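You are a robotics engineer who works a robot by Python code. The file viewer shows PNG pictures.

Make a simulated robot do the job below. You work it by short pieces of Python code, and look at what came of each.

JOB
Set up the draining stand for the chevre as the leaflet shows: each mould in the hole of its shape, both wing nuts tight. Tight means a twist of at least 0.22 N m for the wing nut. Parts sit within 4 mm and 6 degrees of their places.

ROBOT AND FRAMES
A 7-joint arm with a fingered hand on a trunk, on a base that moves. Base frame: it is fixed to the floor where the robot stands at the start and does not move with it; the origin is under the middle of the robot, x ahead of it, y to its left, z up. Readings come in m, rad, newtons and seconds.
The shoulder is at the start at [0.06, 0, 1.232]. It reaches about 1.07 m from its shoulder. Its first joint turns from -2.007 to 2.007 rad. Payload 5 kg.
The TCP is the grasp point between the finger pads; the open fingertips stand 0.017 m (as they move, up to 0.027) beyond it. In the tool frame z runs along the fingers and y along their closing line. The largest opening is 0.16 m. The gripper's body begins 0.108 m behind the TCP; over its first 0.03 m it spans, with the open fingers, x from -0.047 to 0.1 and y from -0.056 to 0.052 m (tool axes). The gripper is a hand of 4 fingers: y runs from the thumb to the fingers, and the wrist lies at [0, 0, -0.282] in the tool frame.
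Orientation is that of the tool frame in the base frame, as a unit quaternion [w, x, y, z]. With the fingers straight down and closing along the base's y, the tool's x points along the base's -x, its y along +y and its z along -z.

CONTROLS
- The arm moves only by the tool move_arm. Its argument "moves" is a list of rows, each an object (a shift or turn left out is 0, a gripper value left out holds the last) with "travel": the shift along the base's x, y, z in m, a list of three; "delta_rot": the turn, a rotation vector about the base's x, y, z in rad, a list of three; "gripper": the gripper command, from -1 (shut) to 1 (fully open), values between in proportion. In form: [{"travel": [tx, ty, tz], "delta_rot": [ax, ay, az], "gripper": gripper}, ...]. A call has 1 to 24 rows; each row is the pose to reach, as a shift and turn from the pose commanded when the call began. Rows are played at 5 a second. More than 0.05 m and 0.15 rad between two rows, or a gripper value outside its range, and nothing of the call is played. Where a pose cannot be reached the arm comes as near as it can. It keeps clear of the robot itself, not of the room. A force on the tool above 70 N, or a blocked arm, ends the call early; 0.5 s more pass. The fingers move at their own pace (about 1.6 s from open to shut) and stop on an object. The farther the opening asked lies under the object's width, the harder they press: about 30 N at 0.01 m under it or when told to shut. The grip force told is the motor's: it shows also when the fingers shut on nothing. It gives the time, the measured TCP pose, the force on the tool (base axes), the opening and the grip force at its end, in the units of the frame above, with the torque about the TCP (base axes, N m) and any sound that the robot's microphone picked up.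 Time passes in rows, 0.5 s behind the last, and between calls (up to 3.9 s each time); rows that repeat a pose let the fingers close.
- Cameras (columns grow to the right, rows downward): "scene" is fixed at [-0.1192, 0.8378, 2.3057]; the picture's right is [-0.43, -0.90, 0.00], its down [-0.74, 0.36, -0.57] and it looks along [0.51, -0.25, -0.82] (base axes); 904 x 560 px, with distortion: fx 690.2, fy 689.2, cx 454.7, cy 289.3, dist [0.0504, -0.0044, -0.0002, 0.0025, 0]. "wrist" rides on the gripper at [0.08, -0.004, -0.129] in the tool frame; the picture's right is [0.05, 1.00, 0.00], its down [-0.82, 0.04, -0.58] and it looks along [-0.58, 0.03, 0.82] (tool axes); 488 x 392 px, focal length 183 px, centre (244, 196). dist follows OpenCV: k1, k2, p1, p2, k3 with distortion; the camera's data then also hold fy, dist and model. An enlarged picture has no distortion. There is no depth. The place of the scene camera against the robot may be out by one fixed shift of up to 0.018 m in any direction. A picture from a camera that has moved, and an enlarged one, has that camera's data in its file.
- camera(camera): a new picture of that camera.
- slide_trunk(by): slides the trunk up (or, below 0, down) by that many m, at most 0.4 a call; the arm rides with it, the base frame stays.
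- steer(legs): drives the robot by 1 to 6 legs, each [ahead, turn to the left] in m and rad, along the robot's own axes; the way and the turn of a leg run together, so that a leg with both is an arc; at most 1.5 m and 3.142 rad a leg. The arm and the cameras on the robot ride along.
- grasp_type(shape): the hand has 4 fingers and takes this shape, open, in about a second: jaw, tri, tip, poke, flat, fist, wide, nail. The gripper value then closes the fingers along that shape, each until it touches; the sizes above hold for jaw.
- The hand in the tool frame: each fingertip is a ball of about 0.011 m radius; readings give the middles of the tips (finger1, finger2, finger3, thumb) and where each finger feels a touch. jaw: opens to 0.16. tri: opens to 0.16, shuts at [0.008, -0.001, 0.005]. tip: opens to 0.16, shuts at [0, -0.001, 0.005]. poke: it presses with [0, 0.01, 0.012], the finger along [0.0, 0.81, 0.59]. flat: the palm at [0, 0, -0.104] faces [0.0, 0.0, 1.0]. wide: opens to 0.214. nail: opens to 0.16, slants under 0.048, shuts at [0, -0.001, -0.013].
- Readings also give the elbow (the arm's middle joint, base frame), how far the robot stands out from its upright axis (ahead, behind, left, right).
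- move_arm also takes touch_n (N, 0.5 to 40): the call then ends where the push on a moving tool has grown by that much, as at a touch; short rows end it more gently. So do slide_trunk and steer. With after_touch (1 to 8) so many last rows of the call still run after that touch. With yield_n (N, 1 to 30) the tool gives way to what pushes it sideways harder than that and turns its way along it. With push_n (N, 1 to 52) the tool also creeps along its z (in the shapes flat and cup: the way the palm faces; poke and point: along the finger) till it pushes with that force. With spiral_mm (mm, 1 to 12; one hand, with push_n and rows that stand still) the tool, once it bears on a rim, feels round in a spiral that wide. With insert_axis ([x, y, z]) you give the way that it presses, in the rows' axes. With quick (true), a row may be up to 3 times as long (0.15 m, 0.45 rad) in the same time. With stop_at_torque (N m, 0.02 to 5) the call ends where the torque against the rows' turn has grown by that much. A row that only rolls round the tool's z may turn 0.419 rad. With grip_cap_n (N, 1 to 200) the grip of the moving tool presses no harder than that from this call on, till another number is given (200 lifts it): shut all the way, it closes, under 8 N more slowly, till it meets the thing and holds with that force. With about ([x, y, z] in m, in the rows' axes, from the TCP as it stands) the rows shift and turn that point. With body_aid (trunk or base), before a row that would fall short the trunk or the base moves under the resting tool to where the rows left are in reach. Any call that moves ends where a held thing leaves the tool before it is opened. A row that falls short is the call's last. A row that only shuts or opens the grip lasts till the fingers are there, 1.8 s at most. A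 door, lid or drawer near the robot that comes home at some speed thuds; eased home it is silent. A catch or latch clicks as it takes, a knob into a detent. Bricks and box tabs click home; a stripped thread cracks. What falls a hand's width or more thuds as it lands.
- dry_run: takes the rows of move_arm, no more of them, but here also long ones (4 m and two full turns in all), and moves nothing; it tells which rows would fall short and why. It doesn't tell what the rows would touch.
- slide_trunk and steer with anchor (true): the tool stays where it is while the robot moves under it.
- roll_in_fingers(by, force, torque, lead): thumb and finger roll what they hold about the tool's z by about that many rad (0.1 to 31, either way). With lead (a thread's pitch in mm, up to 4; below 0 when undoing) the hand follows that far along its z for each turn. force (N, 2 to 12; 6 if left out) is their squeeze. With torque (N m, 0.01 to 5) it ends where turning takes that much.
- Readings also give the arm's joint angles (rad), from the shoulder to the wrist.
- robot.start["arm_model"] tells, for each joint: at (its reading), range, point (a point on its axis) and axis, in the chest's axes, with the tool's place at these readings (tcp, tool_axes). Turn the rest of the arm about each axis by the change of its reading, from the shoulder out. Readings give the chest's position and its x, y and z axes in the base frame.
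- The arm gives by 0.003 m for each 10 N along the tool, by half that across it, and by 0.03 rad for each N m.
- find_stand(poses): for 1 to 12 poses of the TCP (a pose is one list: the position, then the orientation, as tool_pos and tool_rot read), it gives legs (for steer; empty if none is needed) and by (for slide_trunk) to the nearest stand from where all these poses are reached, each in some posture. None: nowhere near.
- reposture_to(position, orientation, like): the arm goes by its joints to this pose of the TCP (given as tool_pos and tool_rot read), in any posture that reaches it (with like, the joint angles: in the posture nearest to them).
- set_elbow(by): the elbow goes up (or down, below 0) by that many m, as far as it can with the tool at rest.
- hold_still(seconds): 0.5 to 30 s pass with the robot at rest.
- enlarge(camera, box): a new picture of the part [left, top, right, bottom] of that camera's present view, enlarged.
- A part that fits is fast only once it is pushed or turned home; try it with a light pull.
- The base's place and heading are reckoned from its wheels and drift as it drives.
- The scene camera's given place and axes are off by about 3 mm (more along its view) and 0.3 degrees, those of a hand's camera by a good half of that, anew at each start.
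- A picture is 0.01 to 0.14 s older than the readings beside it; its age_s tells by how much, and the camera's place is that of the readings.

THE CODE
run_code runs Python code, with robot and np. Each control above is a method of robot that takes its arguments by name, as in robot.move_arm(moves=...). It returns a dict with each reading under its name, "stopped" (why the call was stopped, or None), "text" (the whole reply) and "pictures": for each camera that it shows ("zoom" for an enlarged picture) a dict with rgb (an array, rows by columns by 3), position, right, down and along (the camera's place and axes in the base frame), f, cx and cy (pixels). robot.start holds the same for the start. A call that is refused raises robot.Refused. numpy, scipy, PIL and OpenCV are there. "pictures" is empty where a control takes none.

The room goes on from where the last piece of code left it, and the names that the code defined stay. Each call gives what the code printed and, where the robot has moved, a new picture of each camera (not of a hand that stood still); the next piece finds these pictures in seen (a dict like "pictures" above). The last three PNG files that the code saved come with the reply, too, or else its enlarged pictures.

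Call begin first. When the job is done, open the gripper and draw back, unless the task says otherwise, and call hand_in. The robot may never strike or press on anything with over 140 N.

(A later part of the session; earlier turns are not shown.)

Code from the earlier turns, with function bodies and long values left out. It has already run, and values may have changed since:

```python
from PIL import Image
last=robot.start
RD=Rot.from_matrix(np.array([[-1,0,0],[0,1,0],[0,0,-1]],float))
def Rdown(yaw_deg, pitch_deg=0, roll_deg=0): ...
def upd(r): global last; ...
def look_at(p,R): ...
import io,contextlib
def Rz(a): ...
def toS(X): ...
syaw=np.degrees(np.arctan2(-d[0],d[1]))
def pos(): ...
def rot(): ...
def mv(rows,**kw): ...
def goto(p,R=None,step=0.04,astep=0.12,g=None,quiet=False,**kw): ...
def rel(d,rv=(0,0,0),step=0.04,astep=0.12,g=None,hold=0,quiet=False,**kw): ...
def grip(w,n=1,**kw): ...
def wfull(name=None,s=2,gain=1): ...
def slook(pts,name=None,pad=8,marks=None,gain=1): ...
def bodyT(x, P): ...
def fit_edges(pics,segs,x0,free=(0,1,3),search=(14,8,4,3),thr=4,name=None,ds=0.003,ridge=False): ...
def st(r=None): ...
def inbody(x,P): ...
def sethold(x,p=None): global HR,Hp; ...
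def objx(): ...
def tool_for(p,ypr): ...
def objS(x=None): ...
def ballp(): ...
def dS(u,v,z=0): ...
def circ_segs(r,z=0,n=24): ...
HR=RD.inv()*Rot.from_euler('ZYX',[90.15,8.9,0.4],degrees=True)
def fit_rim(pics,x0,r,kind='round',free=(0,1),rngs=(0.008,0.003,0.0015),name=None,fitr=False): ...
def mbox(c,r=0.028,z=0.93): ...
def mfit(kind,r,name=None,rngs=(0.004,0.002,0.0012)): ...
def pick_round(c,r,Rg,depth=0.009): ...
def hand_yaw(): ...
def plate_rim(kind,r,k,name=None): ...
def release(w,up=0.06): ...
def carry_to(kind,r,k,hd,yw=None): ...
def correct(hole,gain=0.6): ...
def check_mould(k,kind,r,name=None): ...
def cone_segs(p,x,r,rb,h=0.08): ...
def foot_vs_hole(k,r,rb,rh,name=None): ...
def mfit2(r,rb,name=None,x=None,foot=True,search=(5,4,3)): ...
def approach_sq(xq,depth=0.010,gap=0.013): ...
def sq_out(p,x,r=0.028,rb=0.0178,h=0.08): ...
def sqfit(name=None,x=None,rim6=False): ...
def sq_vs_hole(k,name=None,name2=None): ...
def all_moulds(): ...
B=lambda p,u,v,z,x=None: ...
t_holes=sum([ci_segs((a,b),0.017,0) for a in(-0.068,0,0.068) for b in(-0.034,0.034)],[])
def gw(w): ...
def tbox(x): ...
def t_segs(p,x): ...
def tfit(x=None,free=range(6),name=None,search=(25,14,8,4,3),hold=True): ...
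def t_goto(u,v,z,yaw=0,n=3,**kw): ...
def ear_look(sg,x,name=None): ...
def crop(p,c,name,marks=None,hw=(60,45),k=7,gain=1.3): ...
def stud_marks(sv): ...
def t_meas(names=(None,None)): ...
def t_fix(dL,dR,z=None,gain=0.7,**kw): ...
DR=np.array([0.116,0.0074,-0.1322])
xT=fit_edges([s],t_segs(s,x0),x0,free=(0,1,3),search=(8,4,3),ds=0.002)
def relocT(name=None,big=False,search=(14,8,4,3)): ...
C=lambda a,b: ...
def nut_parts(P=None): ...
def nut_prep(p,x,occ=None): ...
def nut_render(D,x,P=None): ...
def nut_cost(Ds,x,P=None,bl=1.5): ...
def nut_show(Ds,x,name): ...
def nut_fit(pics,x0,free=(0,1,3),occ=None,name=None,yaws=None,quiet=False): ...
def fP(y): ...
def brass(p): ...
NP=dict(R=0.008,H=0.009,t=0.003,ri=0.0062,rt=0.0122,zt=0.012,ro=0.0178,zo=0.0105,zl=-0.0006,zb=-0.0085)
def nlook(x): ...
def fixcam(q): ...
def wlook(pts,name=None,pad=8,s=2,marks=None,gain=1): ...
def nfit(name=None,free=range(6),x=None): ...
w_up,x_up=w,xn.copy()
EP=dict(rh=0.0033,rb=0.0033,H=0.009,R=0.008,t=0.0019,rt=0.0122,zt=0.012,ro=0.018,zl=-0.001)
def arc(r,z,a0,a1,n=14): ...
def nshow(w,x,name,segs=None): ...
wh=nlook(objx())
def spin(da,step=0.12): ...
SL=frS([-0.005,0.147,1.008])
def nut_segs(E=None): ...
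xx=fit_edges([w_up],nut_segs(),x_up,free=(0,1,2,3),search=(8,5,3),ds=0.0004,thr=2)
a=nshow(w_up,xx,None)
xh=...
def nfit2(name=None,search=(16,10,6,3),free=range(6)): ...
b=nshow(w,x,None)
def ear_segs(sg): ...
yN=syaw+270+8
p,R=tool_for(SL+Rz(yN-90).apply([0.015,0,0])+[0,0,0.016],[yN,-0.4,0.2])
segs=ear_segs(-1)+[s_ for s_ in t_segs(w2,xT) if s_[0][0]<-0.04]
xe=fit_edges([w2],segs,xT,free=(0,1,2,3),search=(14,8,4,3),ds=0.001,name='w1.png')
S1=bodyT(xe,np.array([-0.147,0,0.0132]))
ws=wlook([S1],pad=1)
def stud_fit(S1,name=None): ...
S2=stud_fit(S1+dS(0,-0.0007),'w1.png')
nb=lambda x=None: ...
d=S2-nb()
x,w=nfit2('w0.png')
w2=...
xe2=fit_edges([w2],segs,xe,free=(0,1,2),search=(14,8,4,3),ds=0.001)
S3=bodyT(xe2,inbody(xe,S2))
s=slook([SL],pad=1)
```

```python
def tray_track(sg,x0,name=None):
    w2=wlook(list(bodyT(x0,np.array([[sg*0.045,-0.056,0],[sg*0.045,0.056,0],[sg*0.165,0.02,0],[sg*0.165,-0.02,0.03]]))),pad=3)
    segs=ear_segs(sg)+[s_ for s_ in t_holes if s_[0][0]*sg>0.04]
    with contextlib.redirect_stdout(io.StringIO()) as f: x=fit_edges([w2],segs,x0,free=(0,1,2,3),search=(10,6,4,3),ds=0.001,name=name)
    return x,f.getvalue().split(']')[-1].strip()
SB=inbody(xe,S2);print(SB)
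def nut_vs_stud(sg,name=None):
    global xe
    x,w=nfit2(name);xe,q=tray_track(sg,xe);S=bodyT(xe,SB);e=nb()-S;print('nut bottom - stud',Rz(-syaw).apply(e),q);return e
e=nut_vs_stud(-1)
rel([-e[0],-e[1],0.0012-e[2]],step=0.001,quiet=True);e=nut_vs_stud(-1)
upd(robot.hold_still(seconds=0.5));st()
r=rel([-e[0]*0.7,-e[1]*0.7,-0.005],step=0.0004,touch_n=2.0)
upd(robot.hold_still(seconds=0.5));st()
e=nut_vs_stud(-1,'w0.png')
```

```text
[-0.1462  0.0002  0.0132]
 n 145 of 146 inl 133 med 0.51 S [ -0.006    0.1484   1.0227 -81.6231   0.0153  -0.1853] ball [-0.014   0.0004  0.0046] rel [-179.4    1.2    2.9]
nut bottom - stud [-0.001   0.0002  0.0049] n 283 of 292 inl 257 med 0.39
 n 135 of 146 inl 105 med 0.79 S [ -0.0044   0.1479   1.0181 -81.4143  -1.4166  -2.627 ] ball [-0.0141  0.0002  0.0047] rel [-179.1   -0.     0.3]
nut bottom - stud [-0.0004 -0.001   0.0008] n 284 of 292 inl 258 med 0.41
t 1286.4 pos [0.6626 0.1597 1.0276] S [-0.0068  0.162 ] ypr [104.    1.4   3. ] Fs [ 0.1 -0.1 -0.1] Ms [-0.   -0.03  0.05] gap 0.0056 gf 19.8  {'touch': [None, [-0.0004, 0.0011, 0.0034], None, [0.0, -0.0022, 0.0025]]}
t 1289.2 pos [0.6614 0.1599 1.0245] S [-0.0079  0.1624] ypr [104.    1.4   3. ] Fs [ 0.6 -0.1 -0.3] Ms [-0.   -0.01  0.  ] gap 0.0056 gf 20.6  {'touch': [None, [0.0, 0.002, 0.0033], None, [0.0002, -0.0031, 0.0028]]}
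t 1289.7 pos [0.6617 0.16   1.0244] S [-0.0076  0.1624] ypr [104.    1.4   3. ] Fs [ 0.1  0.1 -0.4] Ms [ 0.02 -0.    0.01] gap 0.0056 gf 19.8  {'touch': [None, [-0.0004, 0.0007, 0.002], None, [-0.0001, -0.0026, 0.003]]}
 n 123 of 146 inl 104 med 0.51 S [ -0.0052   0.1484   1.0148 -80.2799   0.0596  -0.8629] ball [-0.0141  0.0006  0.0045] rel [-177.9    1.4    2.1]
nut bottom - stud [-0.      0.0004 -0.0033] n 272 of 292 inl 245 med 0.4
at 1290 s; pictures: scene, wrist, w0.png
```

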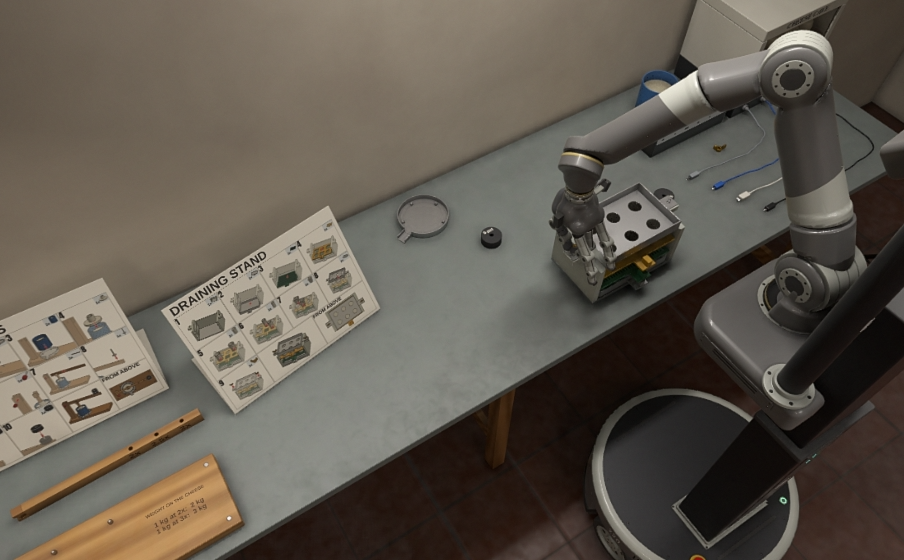

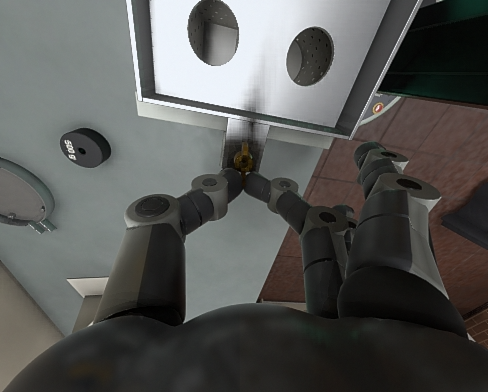

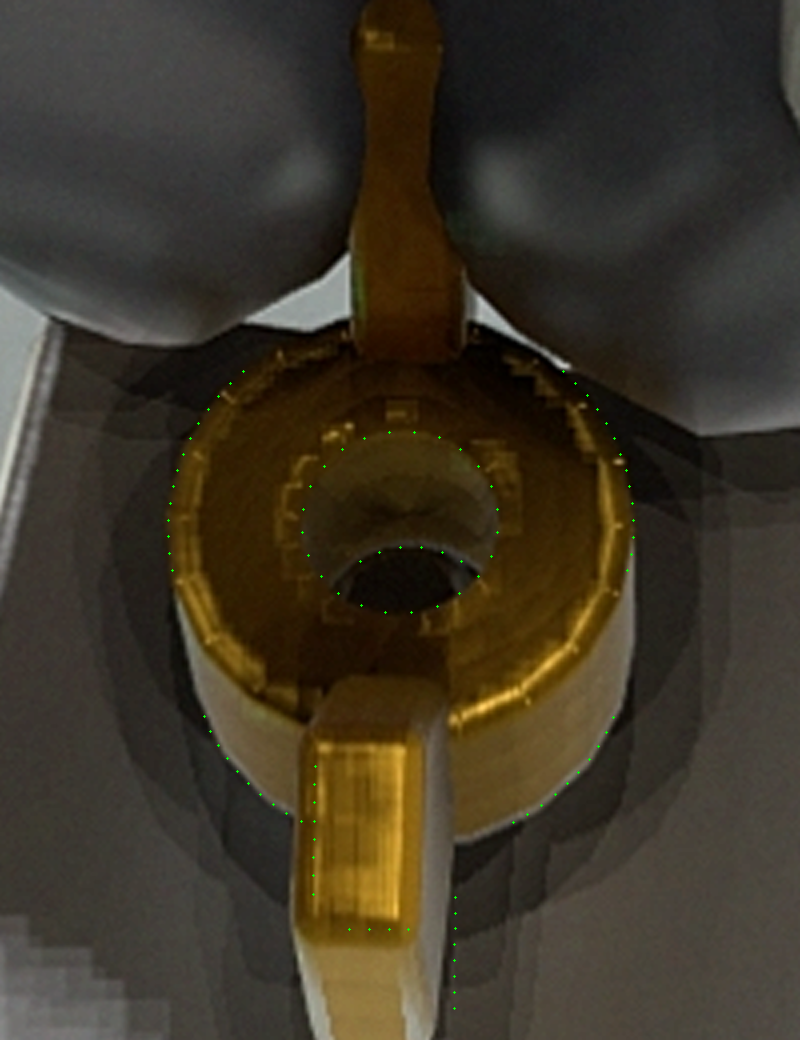

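```python
def mf():
    r=upd(robot.hold_still(seconds=0.6));return Rz(DR[2]-syaw).apply(r['mean force']),Rz(DR[2]-syaw).apply(r['moment'])
for i in range(6):
    r=rel([0,0,-0.0008],step=0.0004,touch_n=2.0,quiet=True);F,M=mf();print(F,M)
    e=nut_vs_stud(-1,'w0.png')
    if r['stopped'] or F[2]>0.5: break
```

```text
[-0.5598  0.0328 -0.31  ] [0.0111 0.0088 0.01  ]
 n 126 of 146 inl 107 med 0.71 S [ -0.0046   0.1476   1.0139 -81.648    1.1247  -2.6614] ball [-0.0139  0.0003  0.005 ] rel [-179.2    2.5    0.5]
nut bottom - stud [ 0.0002  0.0007 -0.0044] n 269 of 292 inl 240 med 0.38
[-0.2797 -0.2503 -0.26  ] [ 0.032   0.0165 -0.01  ]
 n 130 of 146 inl 115 med 0.48 S [ -0.0048   0.1486   1.0138 -81.8713  -0.5182  -0.6152] ball [-0.0141  0.0004  0.0046] rel [-179.5    0.9    2.5]
nut bottom - stud [ 0.0006  0.0003 -0.0049] n 266 of 292 inl 242 med 0.4
[-0.5919  0.0162  0.2   ] [-0.0486  0.0155  0.    ]
 n 137 of 146 inl 108 med 0.71 S [ -0.0049   0.1489   1.0132 -81.4528   1.4795  -2.2825] ball [-0.014   0.0005  0.0047] rel [-179.     2.8    0.9]
nut bottom - stud [ 0.0002  0.0009 -0.0055] n 263 of 292 inl 248 med 0.34
[-0.316  -0.1255 -0.31  ] [-0.0309 -0.0066  0.02  ]
 n 128 of 146 inl 107 med 0.58 S [ -0.0054   0.148    1.011  -81.2386  -1.287   -2.3439] ball [-0.0141  0.0003  0.0046] rel [-178.9    0.1    0.6]
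nut bottom - stud [ 0.     -0.0001 -0.0064] n 257 of 292 inl 238 med 0.36
[ 0.0884  0.0706 -0.3   ] [ 0.0176 -0.0221 -0.01  ]
 n 128 of 146 inl 106 med 0.55 S [ -0.0061   0.1479   1.0093 -81.5391  -0.9471  -0.1373] ball [-0.0138  0.0005  0.005 ] rel [-179.2    0.5    2.9]
nut bottom - stud [ 0.0001  0.0002 -0.0081] n 249 of 292 inl 230 med 0.37
[-0.1346  0.951  -1.17  ] [0.021  0.0077 0.02  ]
 n 132 of 146 inl 116 med 0.43 S [ -0.0056   0.148    1.0103 -81.5657  -0.5406   0.2331] ball [-0.014   0.0005  0.0048] rel [-179.2    0.8    3.4]
nut bottom - stud [-0.      0.0003 -0.0097] n 249 of 292 inl 224 med 0.38
at 1297 s; pictures: scene, wrist, w0.png
```

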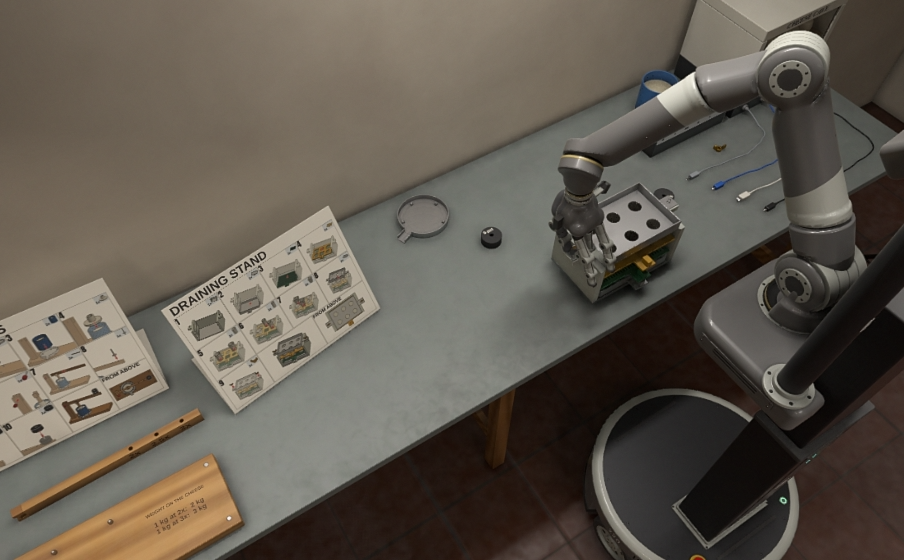

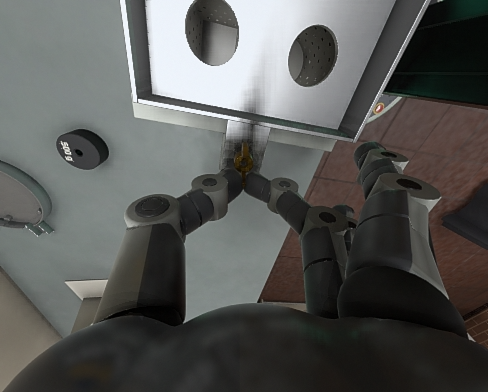

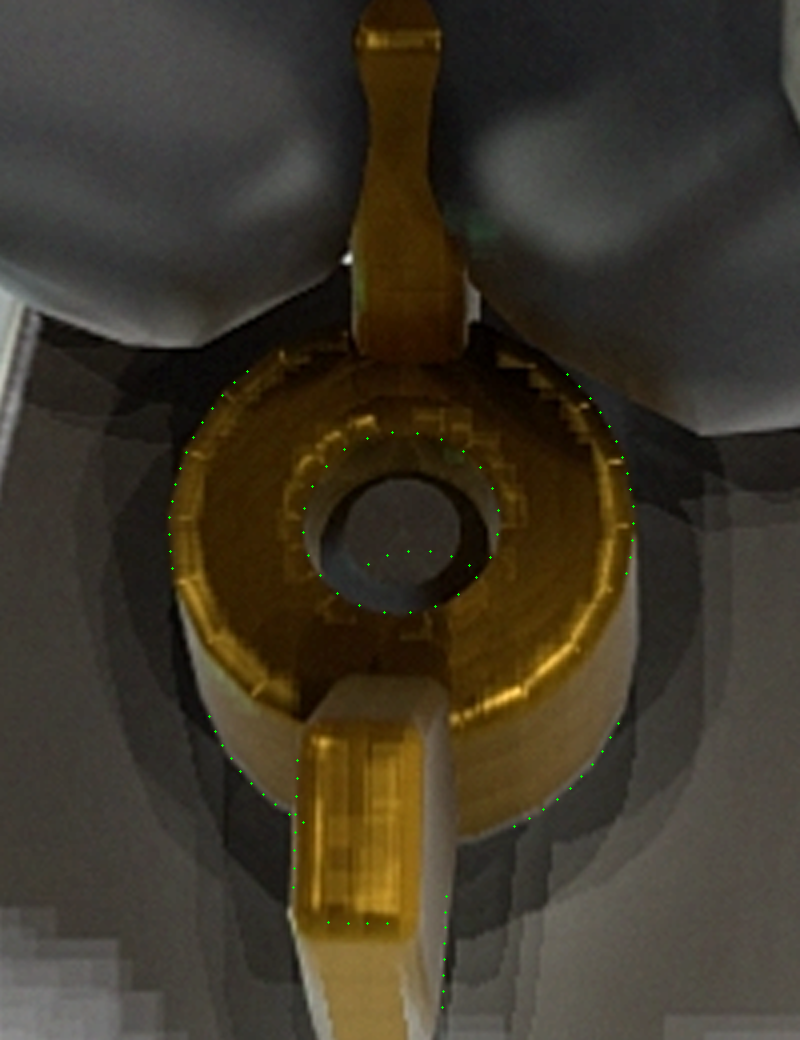

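```python
print(mf(),last['text'][-300:])
for dz in(-0.0005,-0.0005):
    r=rel([0,0,dz],step=0.0005,touch_n=2.5,quiet=True);F,M=mf();print(F,M)
    e=nut_vs_stud(-1,'w0.png')
    if r['stopped'] or F[2]>0.8: break
```

```text
(array([-0.5357,  0.7848, -2.47  ]), array([-0.0111, -0.0088,  0.03  ])) 3]
elbow: [0.381, -0.0766, 1.5558]
trunk travel left (down, up): [-0.846, 0.144]
robot x, y, heading: [0.1054, -0.1229, 0.118]
stands out: [0.547, 0.302, 0.345, 0.345]
chest position: [0.1064, -0.1253, 1.2377]
chest axes: [[0.9927, 0.1207, -0.0001], [-0.1207, 0.9927, -0.0002], [0.0001, 0.0003, 1.0]]
[-0.9646 -0.4349 -0.45  ] [-0.0243 -0.0375 -0.05  ]
 n 132 of 146 inl 112 med 0.43 S [ -0.0056   0.148    1.0102 -81.7267  -0.504    0.3616] ball [-0.014   0.0005  0.0047] rel [-179.4    0.8    3.4]
nut bottom - stud [-0.0001  0.0003 -0.0096] n 246 of 292 inl 227 med 0.36
[-0.1172 -0.1478  0.23  ] [-0.0088  0.0111  0.03  ]
 n 132 of 146 inl 114 med 0.43 S [ -0.0056   0.148    1.0102 -81.5794  -0.507    0.2708] ball [-0.0141  0.0005  0.0047] rel [-179.2    0.8    3.3]
nut bottom - stud [-0.0001  0.0003 -0.0096] n 247 of 292 inl 223 med 0.36
at 1300 s; pictures: scene, wrist, w0.png
```

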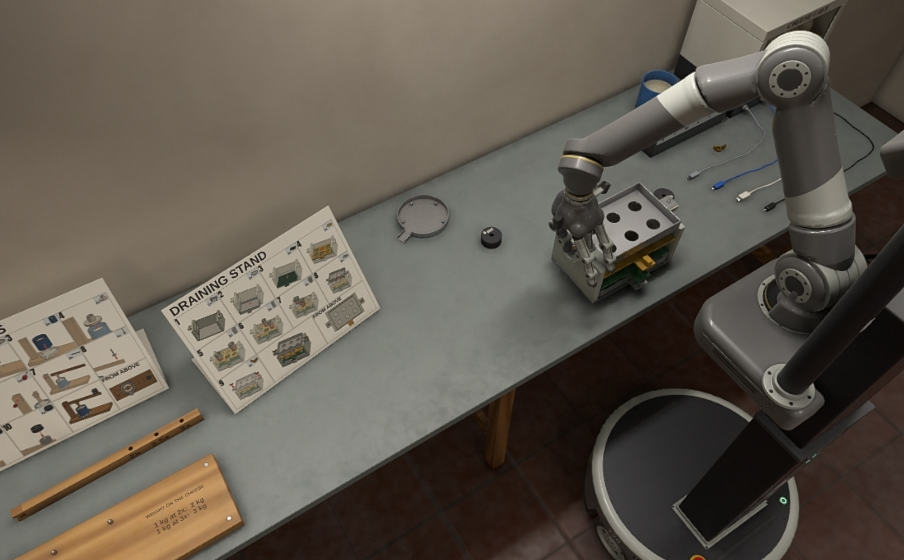

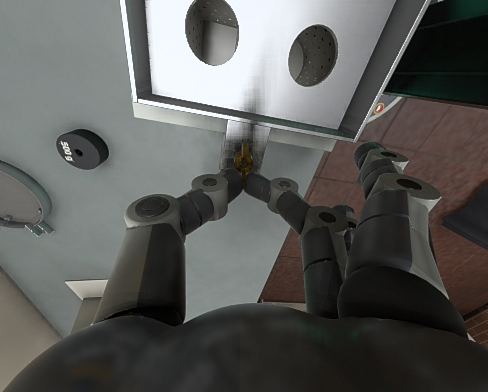

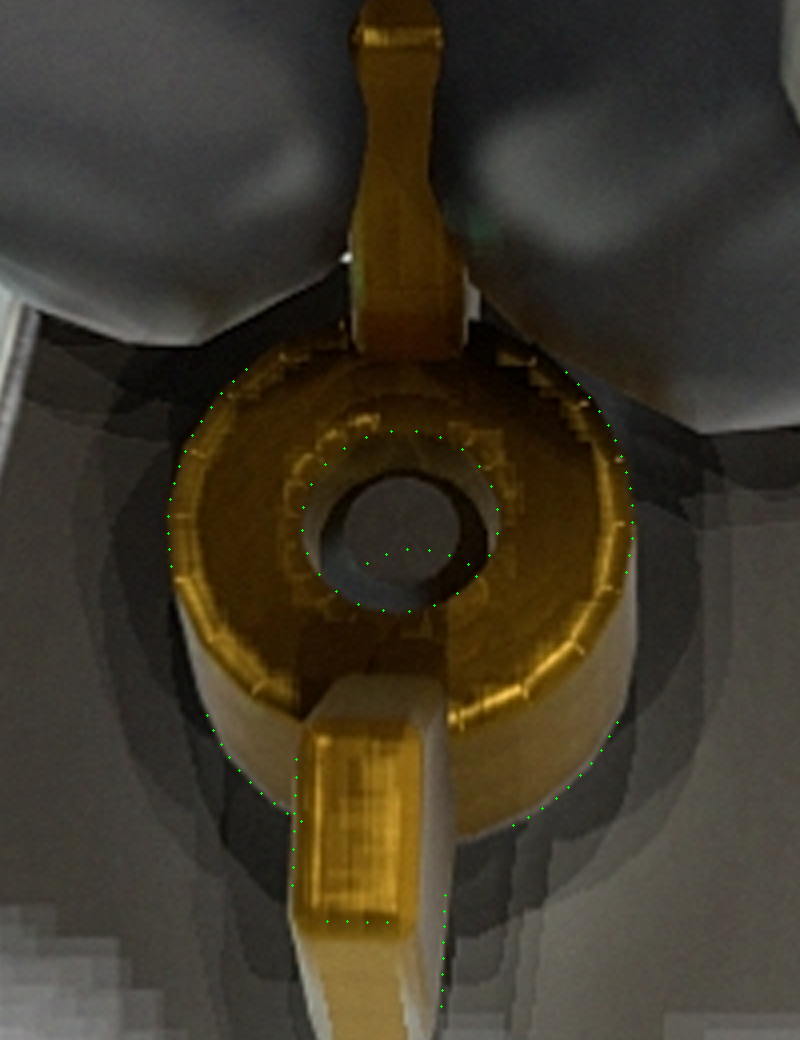

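```python
def turn_about(da,ax,dz=0,astep=0.06,**kw):
    n=int(np.ceil(abs(np.radians(da))/astep));rows=[{'travel':[0,0,dz*i/n],'delta_rot':[0,0,np.radians(da)*i/n]} for i in range(1,n+1)]
    a=np.array(ax)-pos();a[2]=0
    return mv(rows,about=a,**kw)
for i in range(2):
    r=turn_about(-35,objx()[:3],dz=-0.0001,stop_at_torque=0.12);st();print(mf())
    x=objx();e=nut_vs_stud(-1,'w0.png')
    if r['stopped']: break
wfull('w1.png')
```

```text
t 1302.6 pos [0.6708 0.1603 1.0163] S [0.0014 0.1617] ypr [69.   1.5  3.1] Fs [-0.3  3.2 -0.5] Ms [0.05 0.01 0.  ] gap 0.0057 gf 20.2  {'touch': [None, [-0.0004, 0.0006, 0.0045], None, [0.0002, -0.0026, 0.0026]]}
(array([ 0.0059,  2.827 , -0.01  ]), array([0.0309, 0.0066, 0.04  ]))
 n 140 of 146 inl 109 med 0.68 S [  -0.0043    0.1492    1.0061 -114.7474   -1.3016   -0.4652] ball [-0.0135  0.0006  0.0055] rel [-177.5   -0.1    2.6]
nut bottom - stud [ 0.      0.0005 -0.0106] n 244 of 292 inl 197 med 0.34
t 1305.7 pos [0.6768 0.1548 1.0167] S [0.0069 0.1556] ypr [34.   1.6  3. ] Fs [1.6 1.2 1.6] Ms [0.01 0.02 0.02] gap 0.0057 gf 19.8  {'touch': [None, [0.0004, 0.0012, 0.0038], None, [0.001, -0.0019, 0.0033]]}
(array([1.3607, 1.0043, 0.89  ]), array([-0.0122, -0.0188,  0.02  ]))
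 n 135 of 146 inl 115 med 0.53 S [  -0.005     0.1478    1.0073 -148.0992   -1.7542   -1.2449] ball [-0.0138  0.0003  0.0048] rel [-176.    -0.3    1.8]
nut bottom - stud [-0.0001  0.0002 -0.0101] n 262 of 292 inl 258 med 0.35
at 1306 s; pictures: scene, wrist, w0.png, w1.png
```

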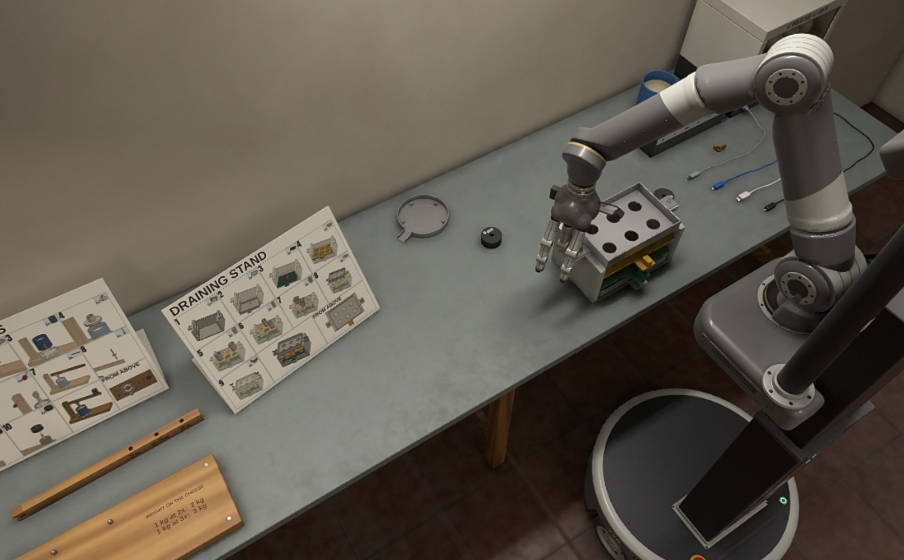

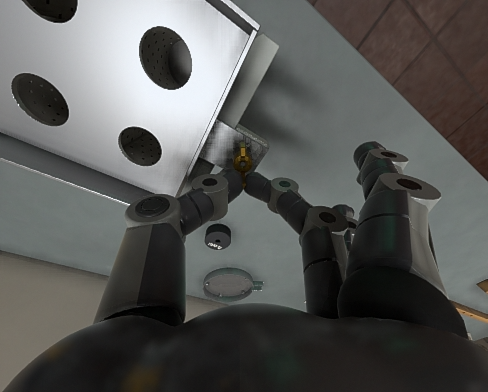

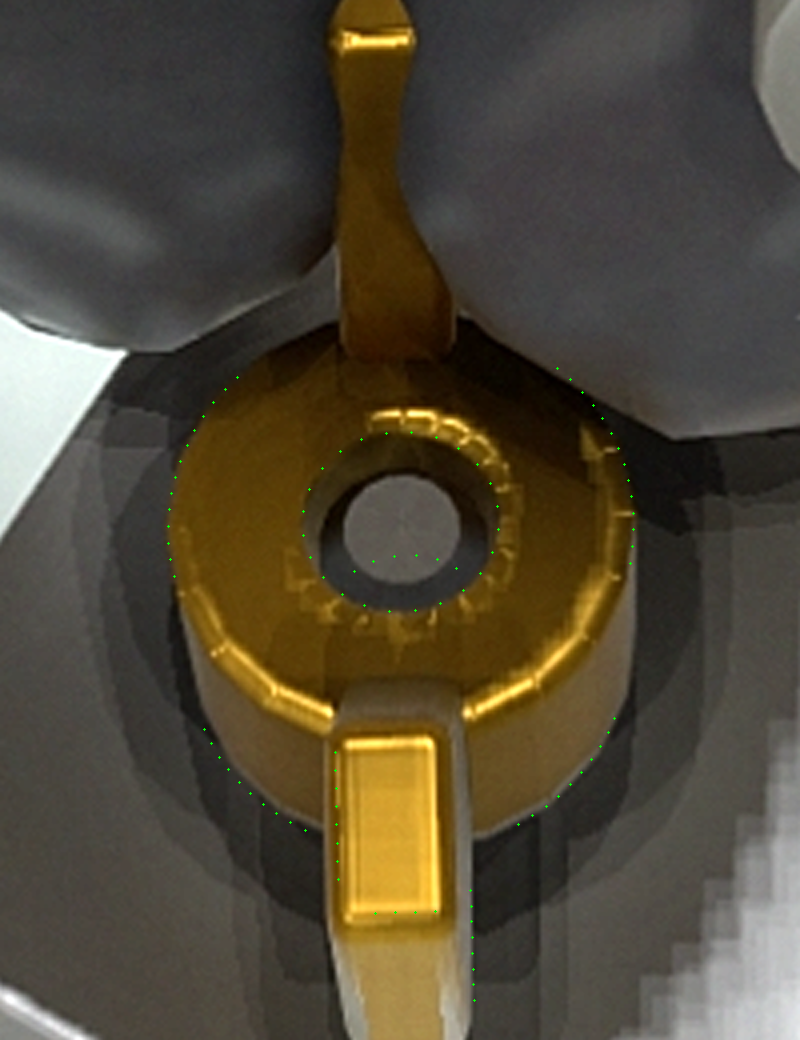

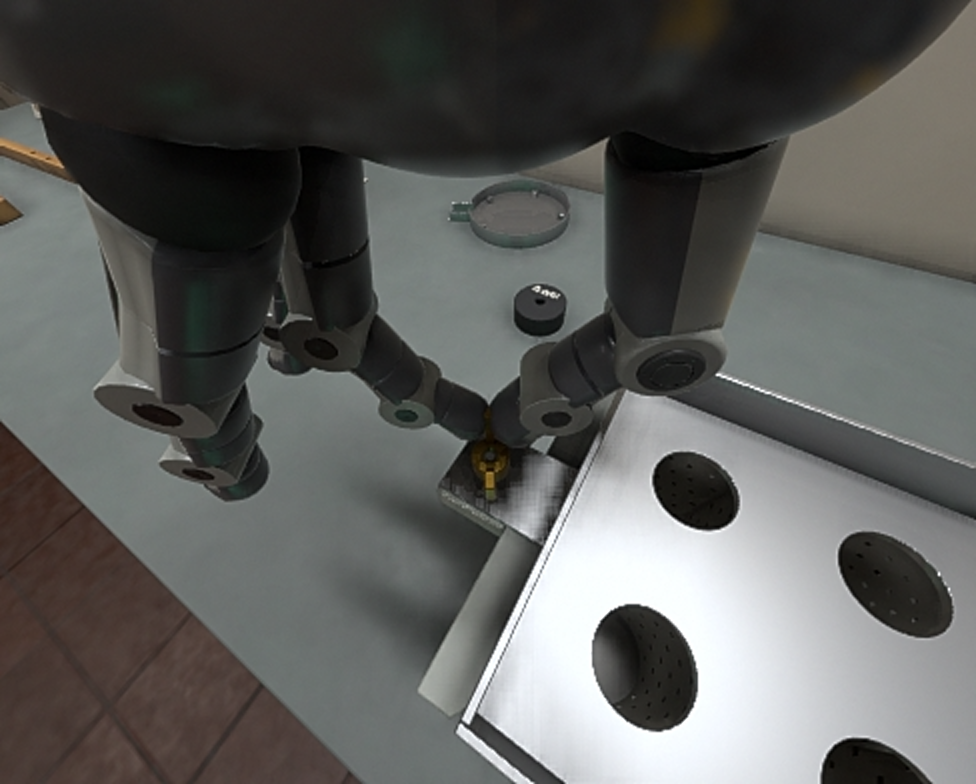

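```python
xN=objx().copy();print(xN)
grip(0.014,n=3,grip_cap_n=200)
r=rel([0,0,0.035],step=0.004,touch_n=3);assert not r['stopped']
rel([0,0,0.04],quiet=True)
upd(robot.grasp_type(shape='jaw'));grip(0.150,n=2);TB=np.array(last['fingertips'][3]);print(TB)
Rc=Rdown(syaw-15)
def thumb(): return pos()+rot().apply(TB)
goto(np.r_[xN[:2],1.085]-Rc.apply(TB),Rc,quiet=True)
a0=np.radians(xN[3]+270);tp=np.r_[xN[:2]+0.0195*np.array([np.cos(a0),np.sin(a0)]),1.045];print(np.degrees(a0))
look_at(tp-Rc.apply(TB),Rc)
xN[4:]=0
w=nlook(xN);xw_=nut_fit([w],xN,free=(0,1,3),name='w0.png')
s=slook([xN[:3]],pad=1);xs_=nut_fit([s],np.r_[SL[:2],xN[2:]],free=(2,3),name='s0.png')
wfull('w1.png')
```

```text
[   0.6659    0.1458    1.0073 -141.8166   -1.7542   -1.2449]
t 1308.0 pos [0.6764 0.1546 1.0166] S [0.0065 0.1554] ypr [34.   1.6  3. ] Fs [0.5 0.1 0.5] Ms [-0.01  0.    0.01] gap 0.0138 gf 0.1  
t 1310.2 pos [0.6756 0.1549 1.0526] S [0.0057 0.1558] ypr [34.   1.4  2.7] Fs [-0.2  0.2  0.4] Ms [ 0.01 -0.02  0.02] gap 0.0139 gf 0.0  
t 1312.8 pos [0.6771 0.1551 1.0941] S [0.0072 0.1558] ypr [34.1  1.5  2.9] Fs [-0.1 -0.2 -0.1] Ms [-0.03  0.    0.03] gap 0.1498 gf 0.1  
[ 0.     -0.0854  0.0044]
128.18341137855
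t 1316.1 pos [0.6667 0.2466 1.048 ] S [0.0068 0.2479] ypr [-9.  -0.1  0.4] Fs [0.1 0.2 0. ] Ms [ 0.02  0.02 -0.02] gap 0.1501 gf 0.0  
nut [   0.6715    0.1537    1.0073 -193.7389    0.        0.    ] cost/area 1.578
nut [   0.666     0.145     1.0018 -121.1625    0.        0.    ] cost/area 0.92
at 1316 s; pictures: scene, wrist, w0.png, s0.png, w1.png
```

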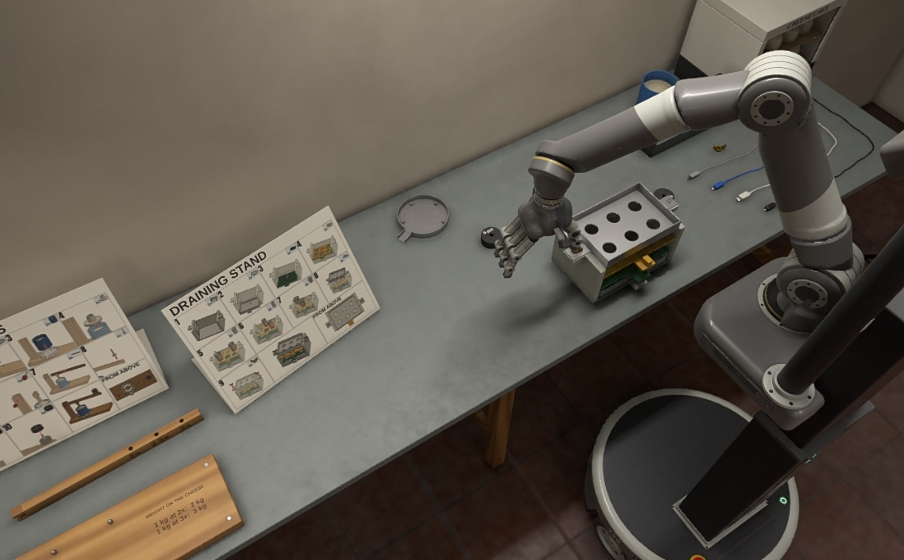

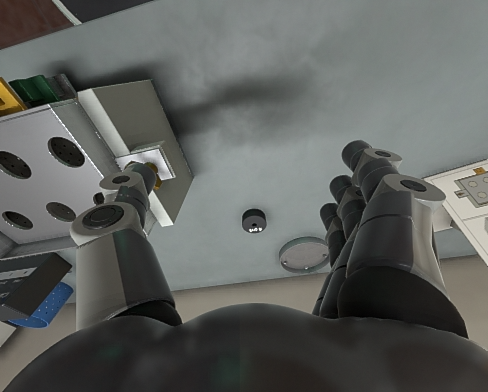

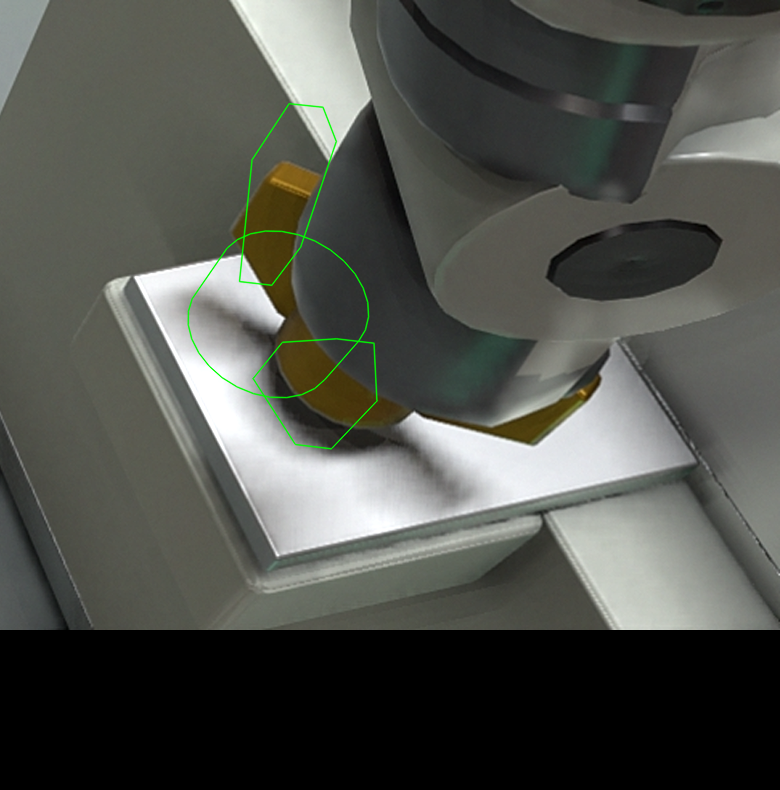

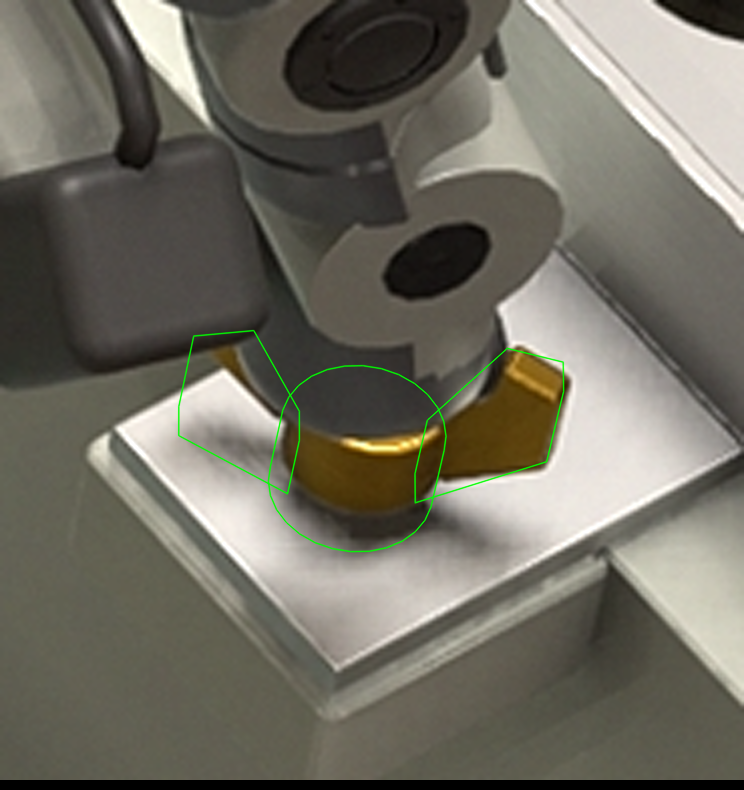

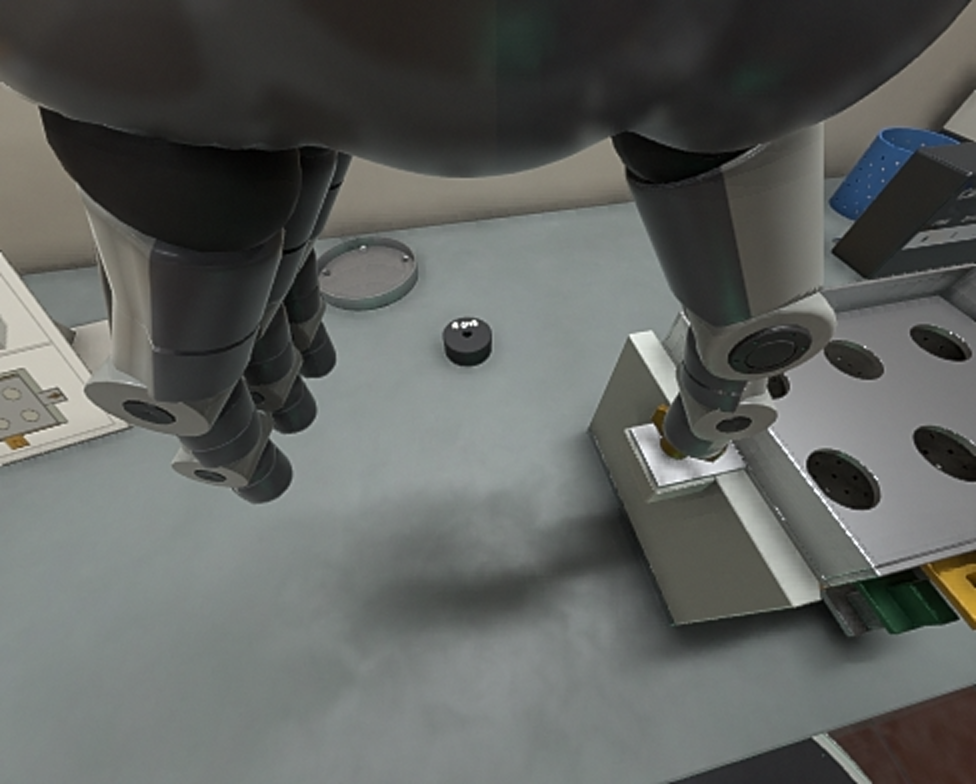

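```python
TBs=[]
for i in range(4): upd(robot.hold_still(seconds=0.5));TBs.append(last['fingertips'][3])
TB=np.mean(TBs,0);print(np.array(TBs),TB)
NP['H']=0.0098;NP['t']=0.0038;NP['ro']=0.018
a1=a0-np.pi;d=0.0195*np.array([np.cos(a1)-np.cos(a0),np.sin(a1)-np.sin(a0),0])
rel(d+[0,0,0.003],step=0.01,quiet=True)
xe,q=tray_track(-1,xT,'w1.png');S=bodyT(xe,SB);print(q,toS(S))
w=nlook(xN);xw_=nut_fit([w],np.r_[S[:2],S[2],xN[3],0,0],free=(0,1,3),name='w0.png');print(xw_[:3]-S)
s=slook([xN[:3]],pad=1);xs_=nut_fit([s],np.r_[SL[:2],xN[2:]],free=(2,3),name='s0.png')
print(toS(thumb())-toS(S))
```

```text
[[ 0.0013 -0.0882  0.0039]
 [ 0.0013 -0.0882  0.0039]
 [ 0.0013 -0.0882  0.0039]
 [ 0.0013 -0.0882  0.0039]] [ 0.0013 -0.0882  0.0039]
n 200 of 292 inl 187 med 0.34 [-0.0041  0.1467  1.0078]
nut [   0.6672    0.1446    1.0078 -142.5169    0.        0.    ] cost/area 0.052
[ 0.0003 -0.0002  0.    ]
nut [   0.666     0.145     1.0082 -143.6611    0.        0.    ] cost/area 0.038
[ 0.0071 -0.0186  0.0398]
at 1319 s; pictures: scene, wrist, w1.png, w0.png, s0.png
```

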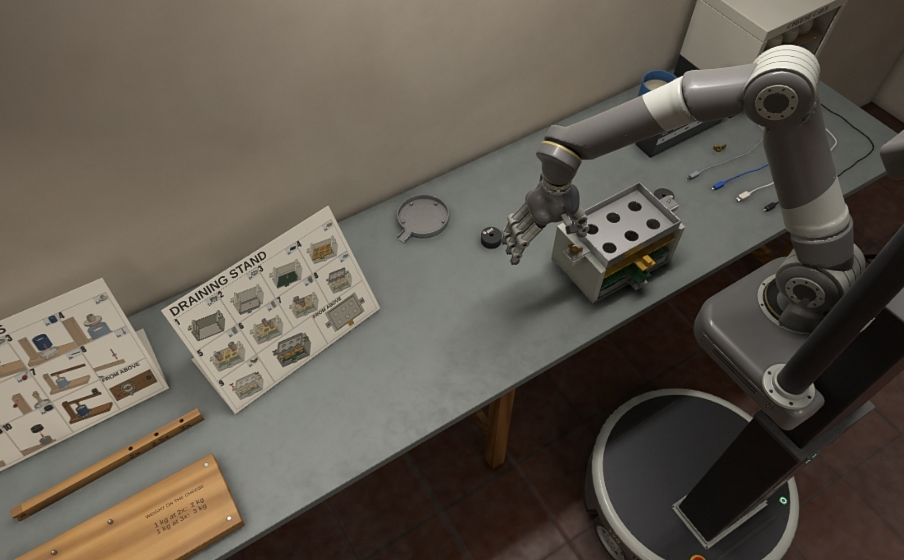

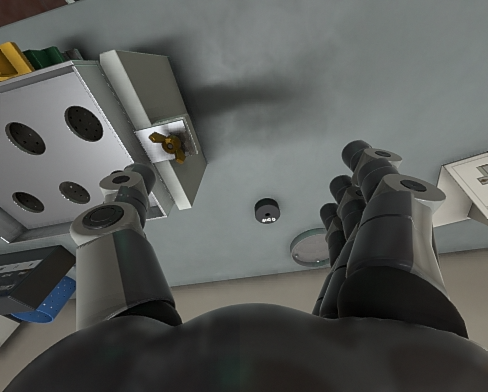

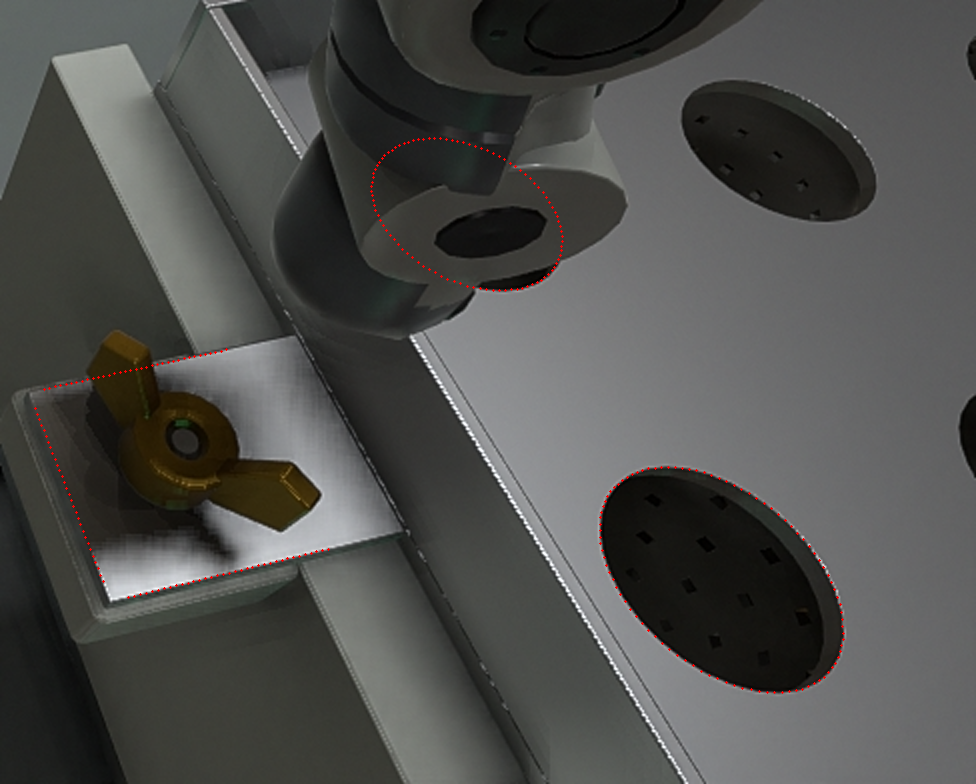

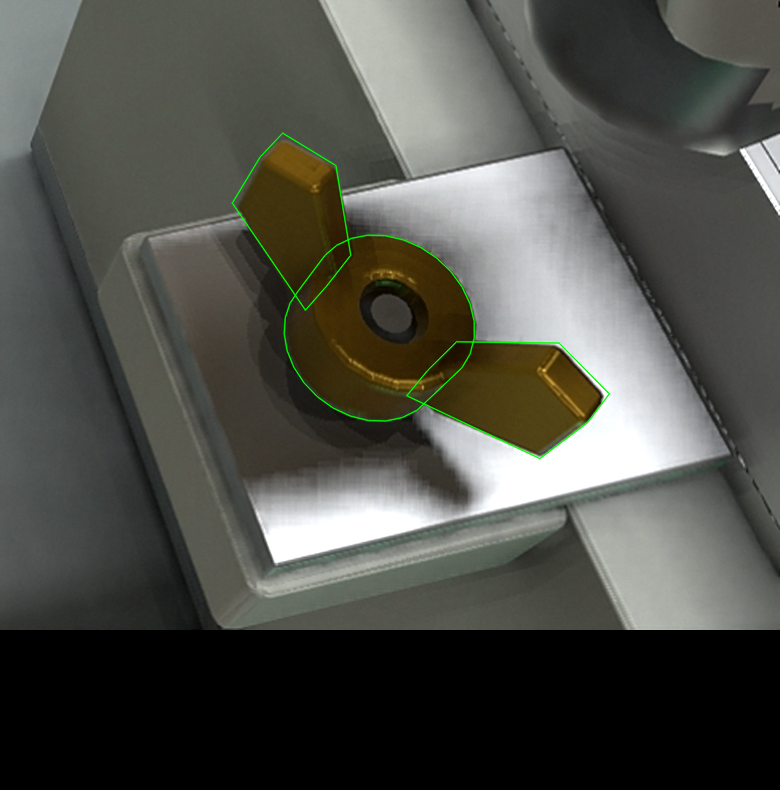

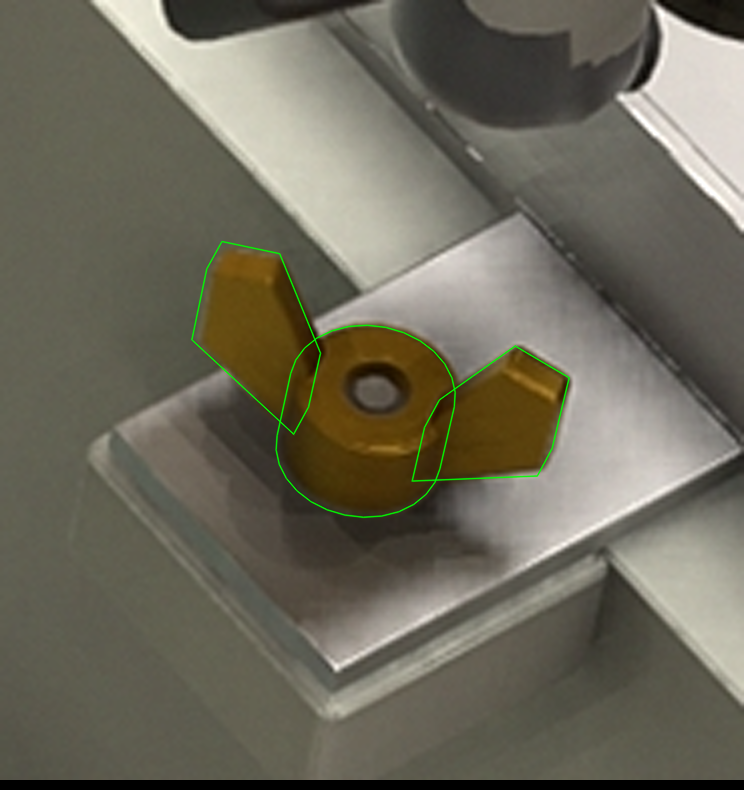

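```python
TB=np.array([0.0003,-0.0877,0.0042])
def th_rel(sg,SBx):
    global xe
    xe,q=tray_track(sg,xe);S=bodyT(xe,SBx);e=thumb()-S
    print('thumb r %.4f ang %.1f z %.4f'%(np.hypot(*e[:2]),np.degrees(np.arctan2(e[1],e[0])),e[2]),'stud',toS(S),q);return e
def crank(e,da,rho,z0,z1,step=15,**kw):
    a=np.arctan2(e[1],e[0]);n=int(np.ceil(abs(da)/step));r0=np.hypot(*e[:2]);rows=[]
    for i in range(1,n+1):
        t=a+np.radians(da)*i/n;k=min(1,i/3);r_=r0+(rho-r0)*k;z=e[2]+(z0-e[2])*k+(z1-z0)*i/n
        rows.append({'travel':np.array([r_*np.cos(t),r_*np.sin(t),z])-e})
    r=mv(rows,**kw);st();return r
def nut_state(Sw,x0,name=None,occl=True):
    s=slook([Sw],pad=1);T_=thumb();occ=[np.r_[T_+[0,0,z_],0.0145] for z_ in(0,0.01,0.02,0.03,0.04)]
    return nut_fit([s],np.r_[Sw[:2],x0[2],x0[3],0,0],free=(2,3),occ=occ if occl else None,name=name,yaws=x0[3]+np.arange(-90,90,10))
e=th_rel(-1,SB);a=np.radians(xw_[3]+90)
r=rel(np.array([0.0195*np.cos(a),0.0195*np.sin(a),0.028])-e,step=0.004,touch_n=3,quiet=True);e=th_rel(-1,SB)
r=rel(np.array([0.0195*np.cos(a),0.0195*np.sin(a),0.0065])-e,step=0.002,touch_n=2.5);e=th_rel(-1,SB)
if not r['stopped']:
    r=crank(e,-180,0.0195,0.0065,0.006,step=10,touch_n=4);print(mf());e=th_rel(-1,SB)
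slook([SL],'s0.png',pad=1);wlook([SL],'w0.png',pad=20)
```

```text
thumb r 0.0201 ang -59.7 z 0.0395 stud [-0.0041  0.1467  1.0078] n 195 of 292 inl 183 med 0.35
thumb r 0.0198 ang -48.0 z 0.0286 stud [-0.0044  0.148   1.0081] n 204 of 292 inl 177 med 0.36
t 1322.9 pos [0.6922 0.2148 1.0187] S [0.0287 0.2135] ypr [-9.  -0.1  0.4] Fs [-0.2 -1.   0. ] Ms [-0.03 -0.01  0.  ] gap 0.1501 gf 0.2  
thumb r 0.0204 ang -56.6 z 0.0062 stud [-0.0039  0.1472  1.0077] n 207 of 292 inl 187 med 0.42
t 1327.0 pos [0.6697 0.2489 1.0196] S [0.01   0.2499] ypr [-9.3  0.   0.3] Fs [-2.8 -0.3  0.5] Ms [-0.02 -0.04 -0.23] gap 0.1502 gf 0.2  {'touch': [None, None, None, [-0.0113, -0.0879, 0.0039]]}
(array([-2.663 ,  0.4805, -0.71  ]), array([ 0.1226,  0.0164, -0.28  ]))
thumb r 0.0209 ang 124.5 z 0.0064 stud [-0.004   0.1477  1.0088] n 190 of 292 inl 165 med 0.38
at 1328 s; pictures: scene, wrist, s0.png, w0.png
```

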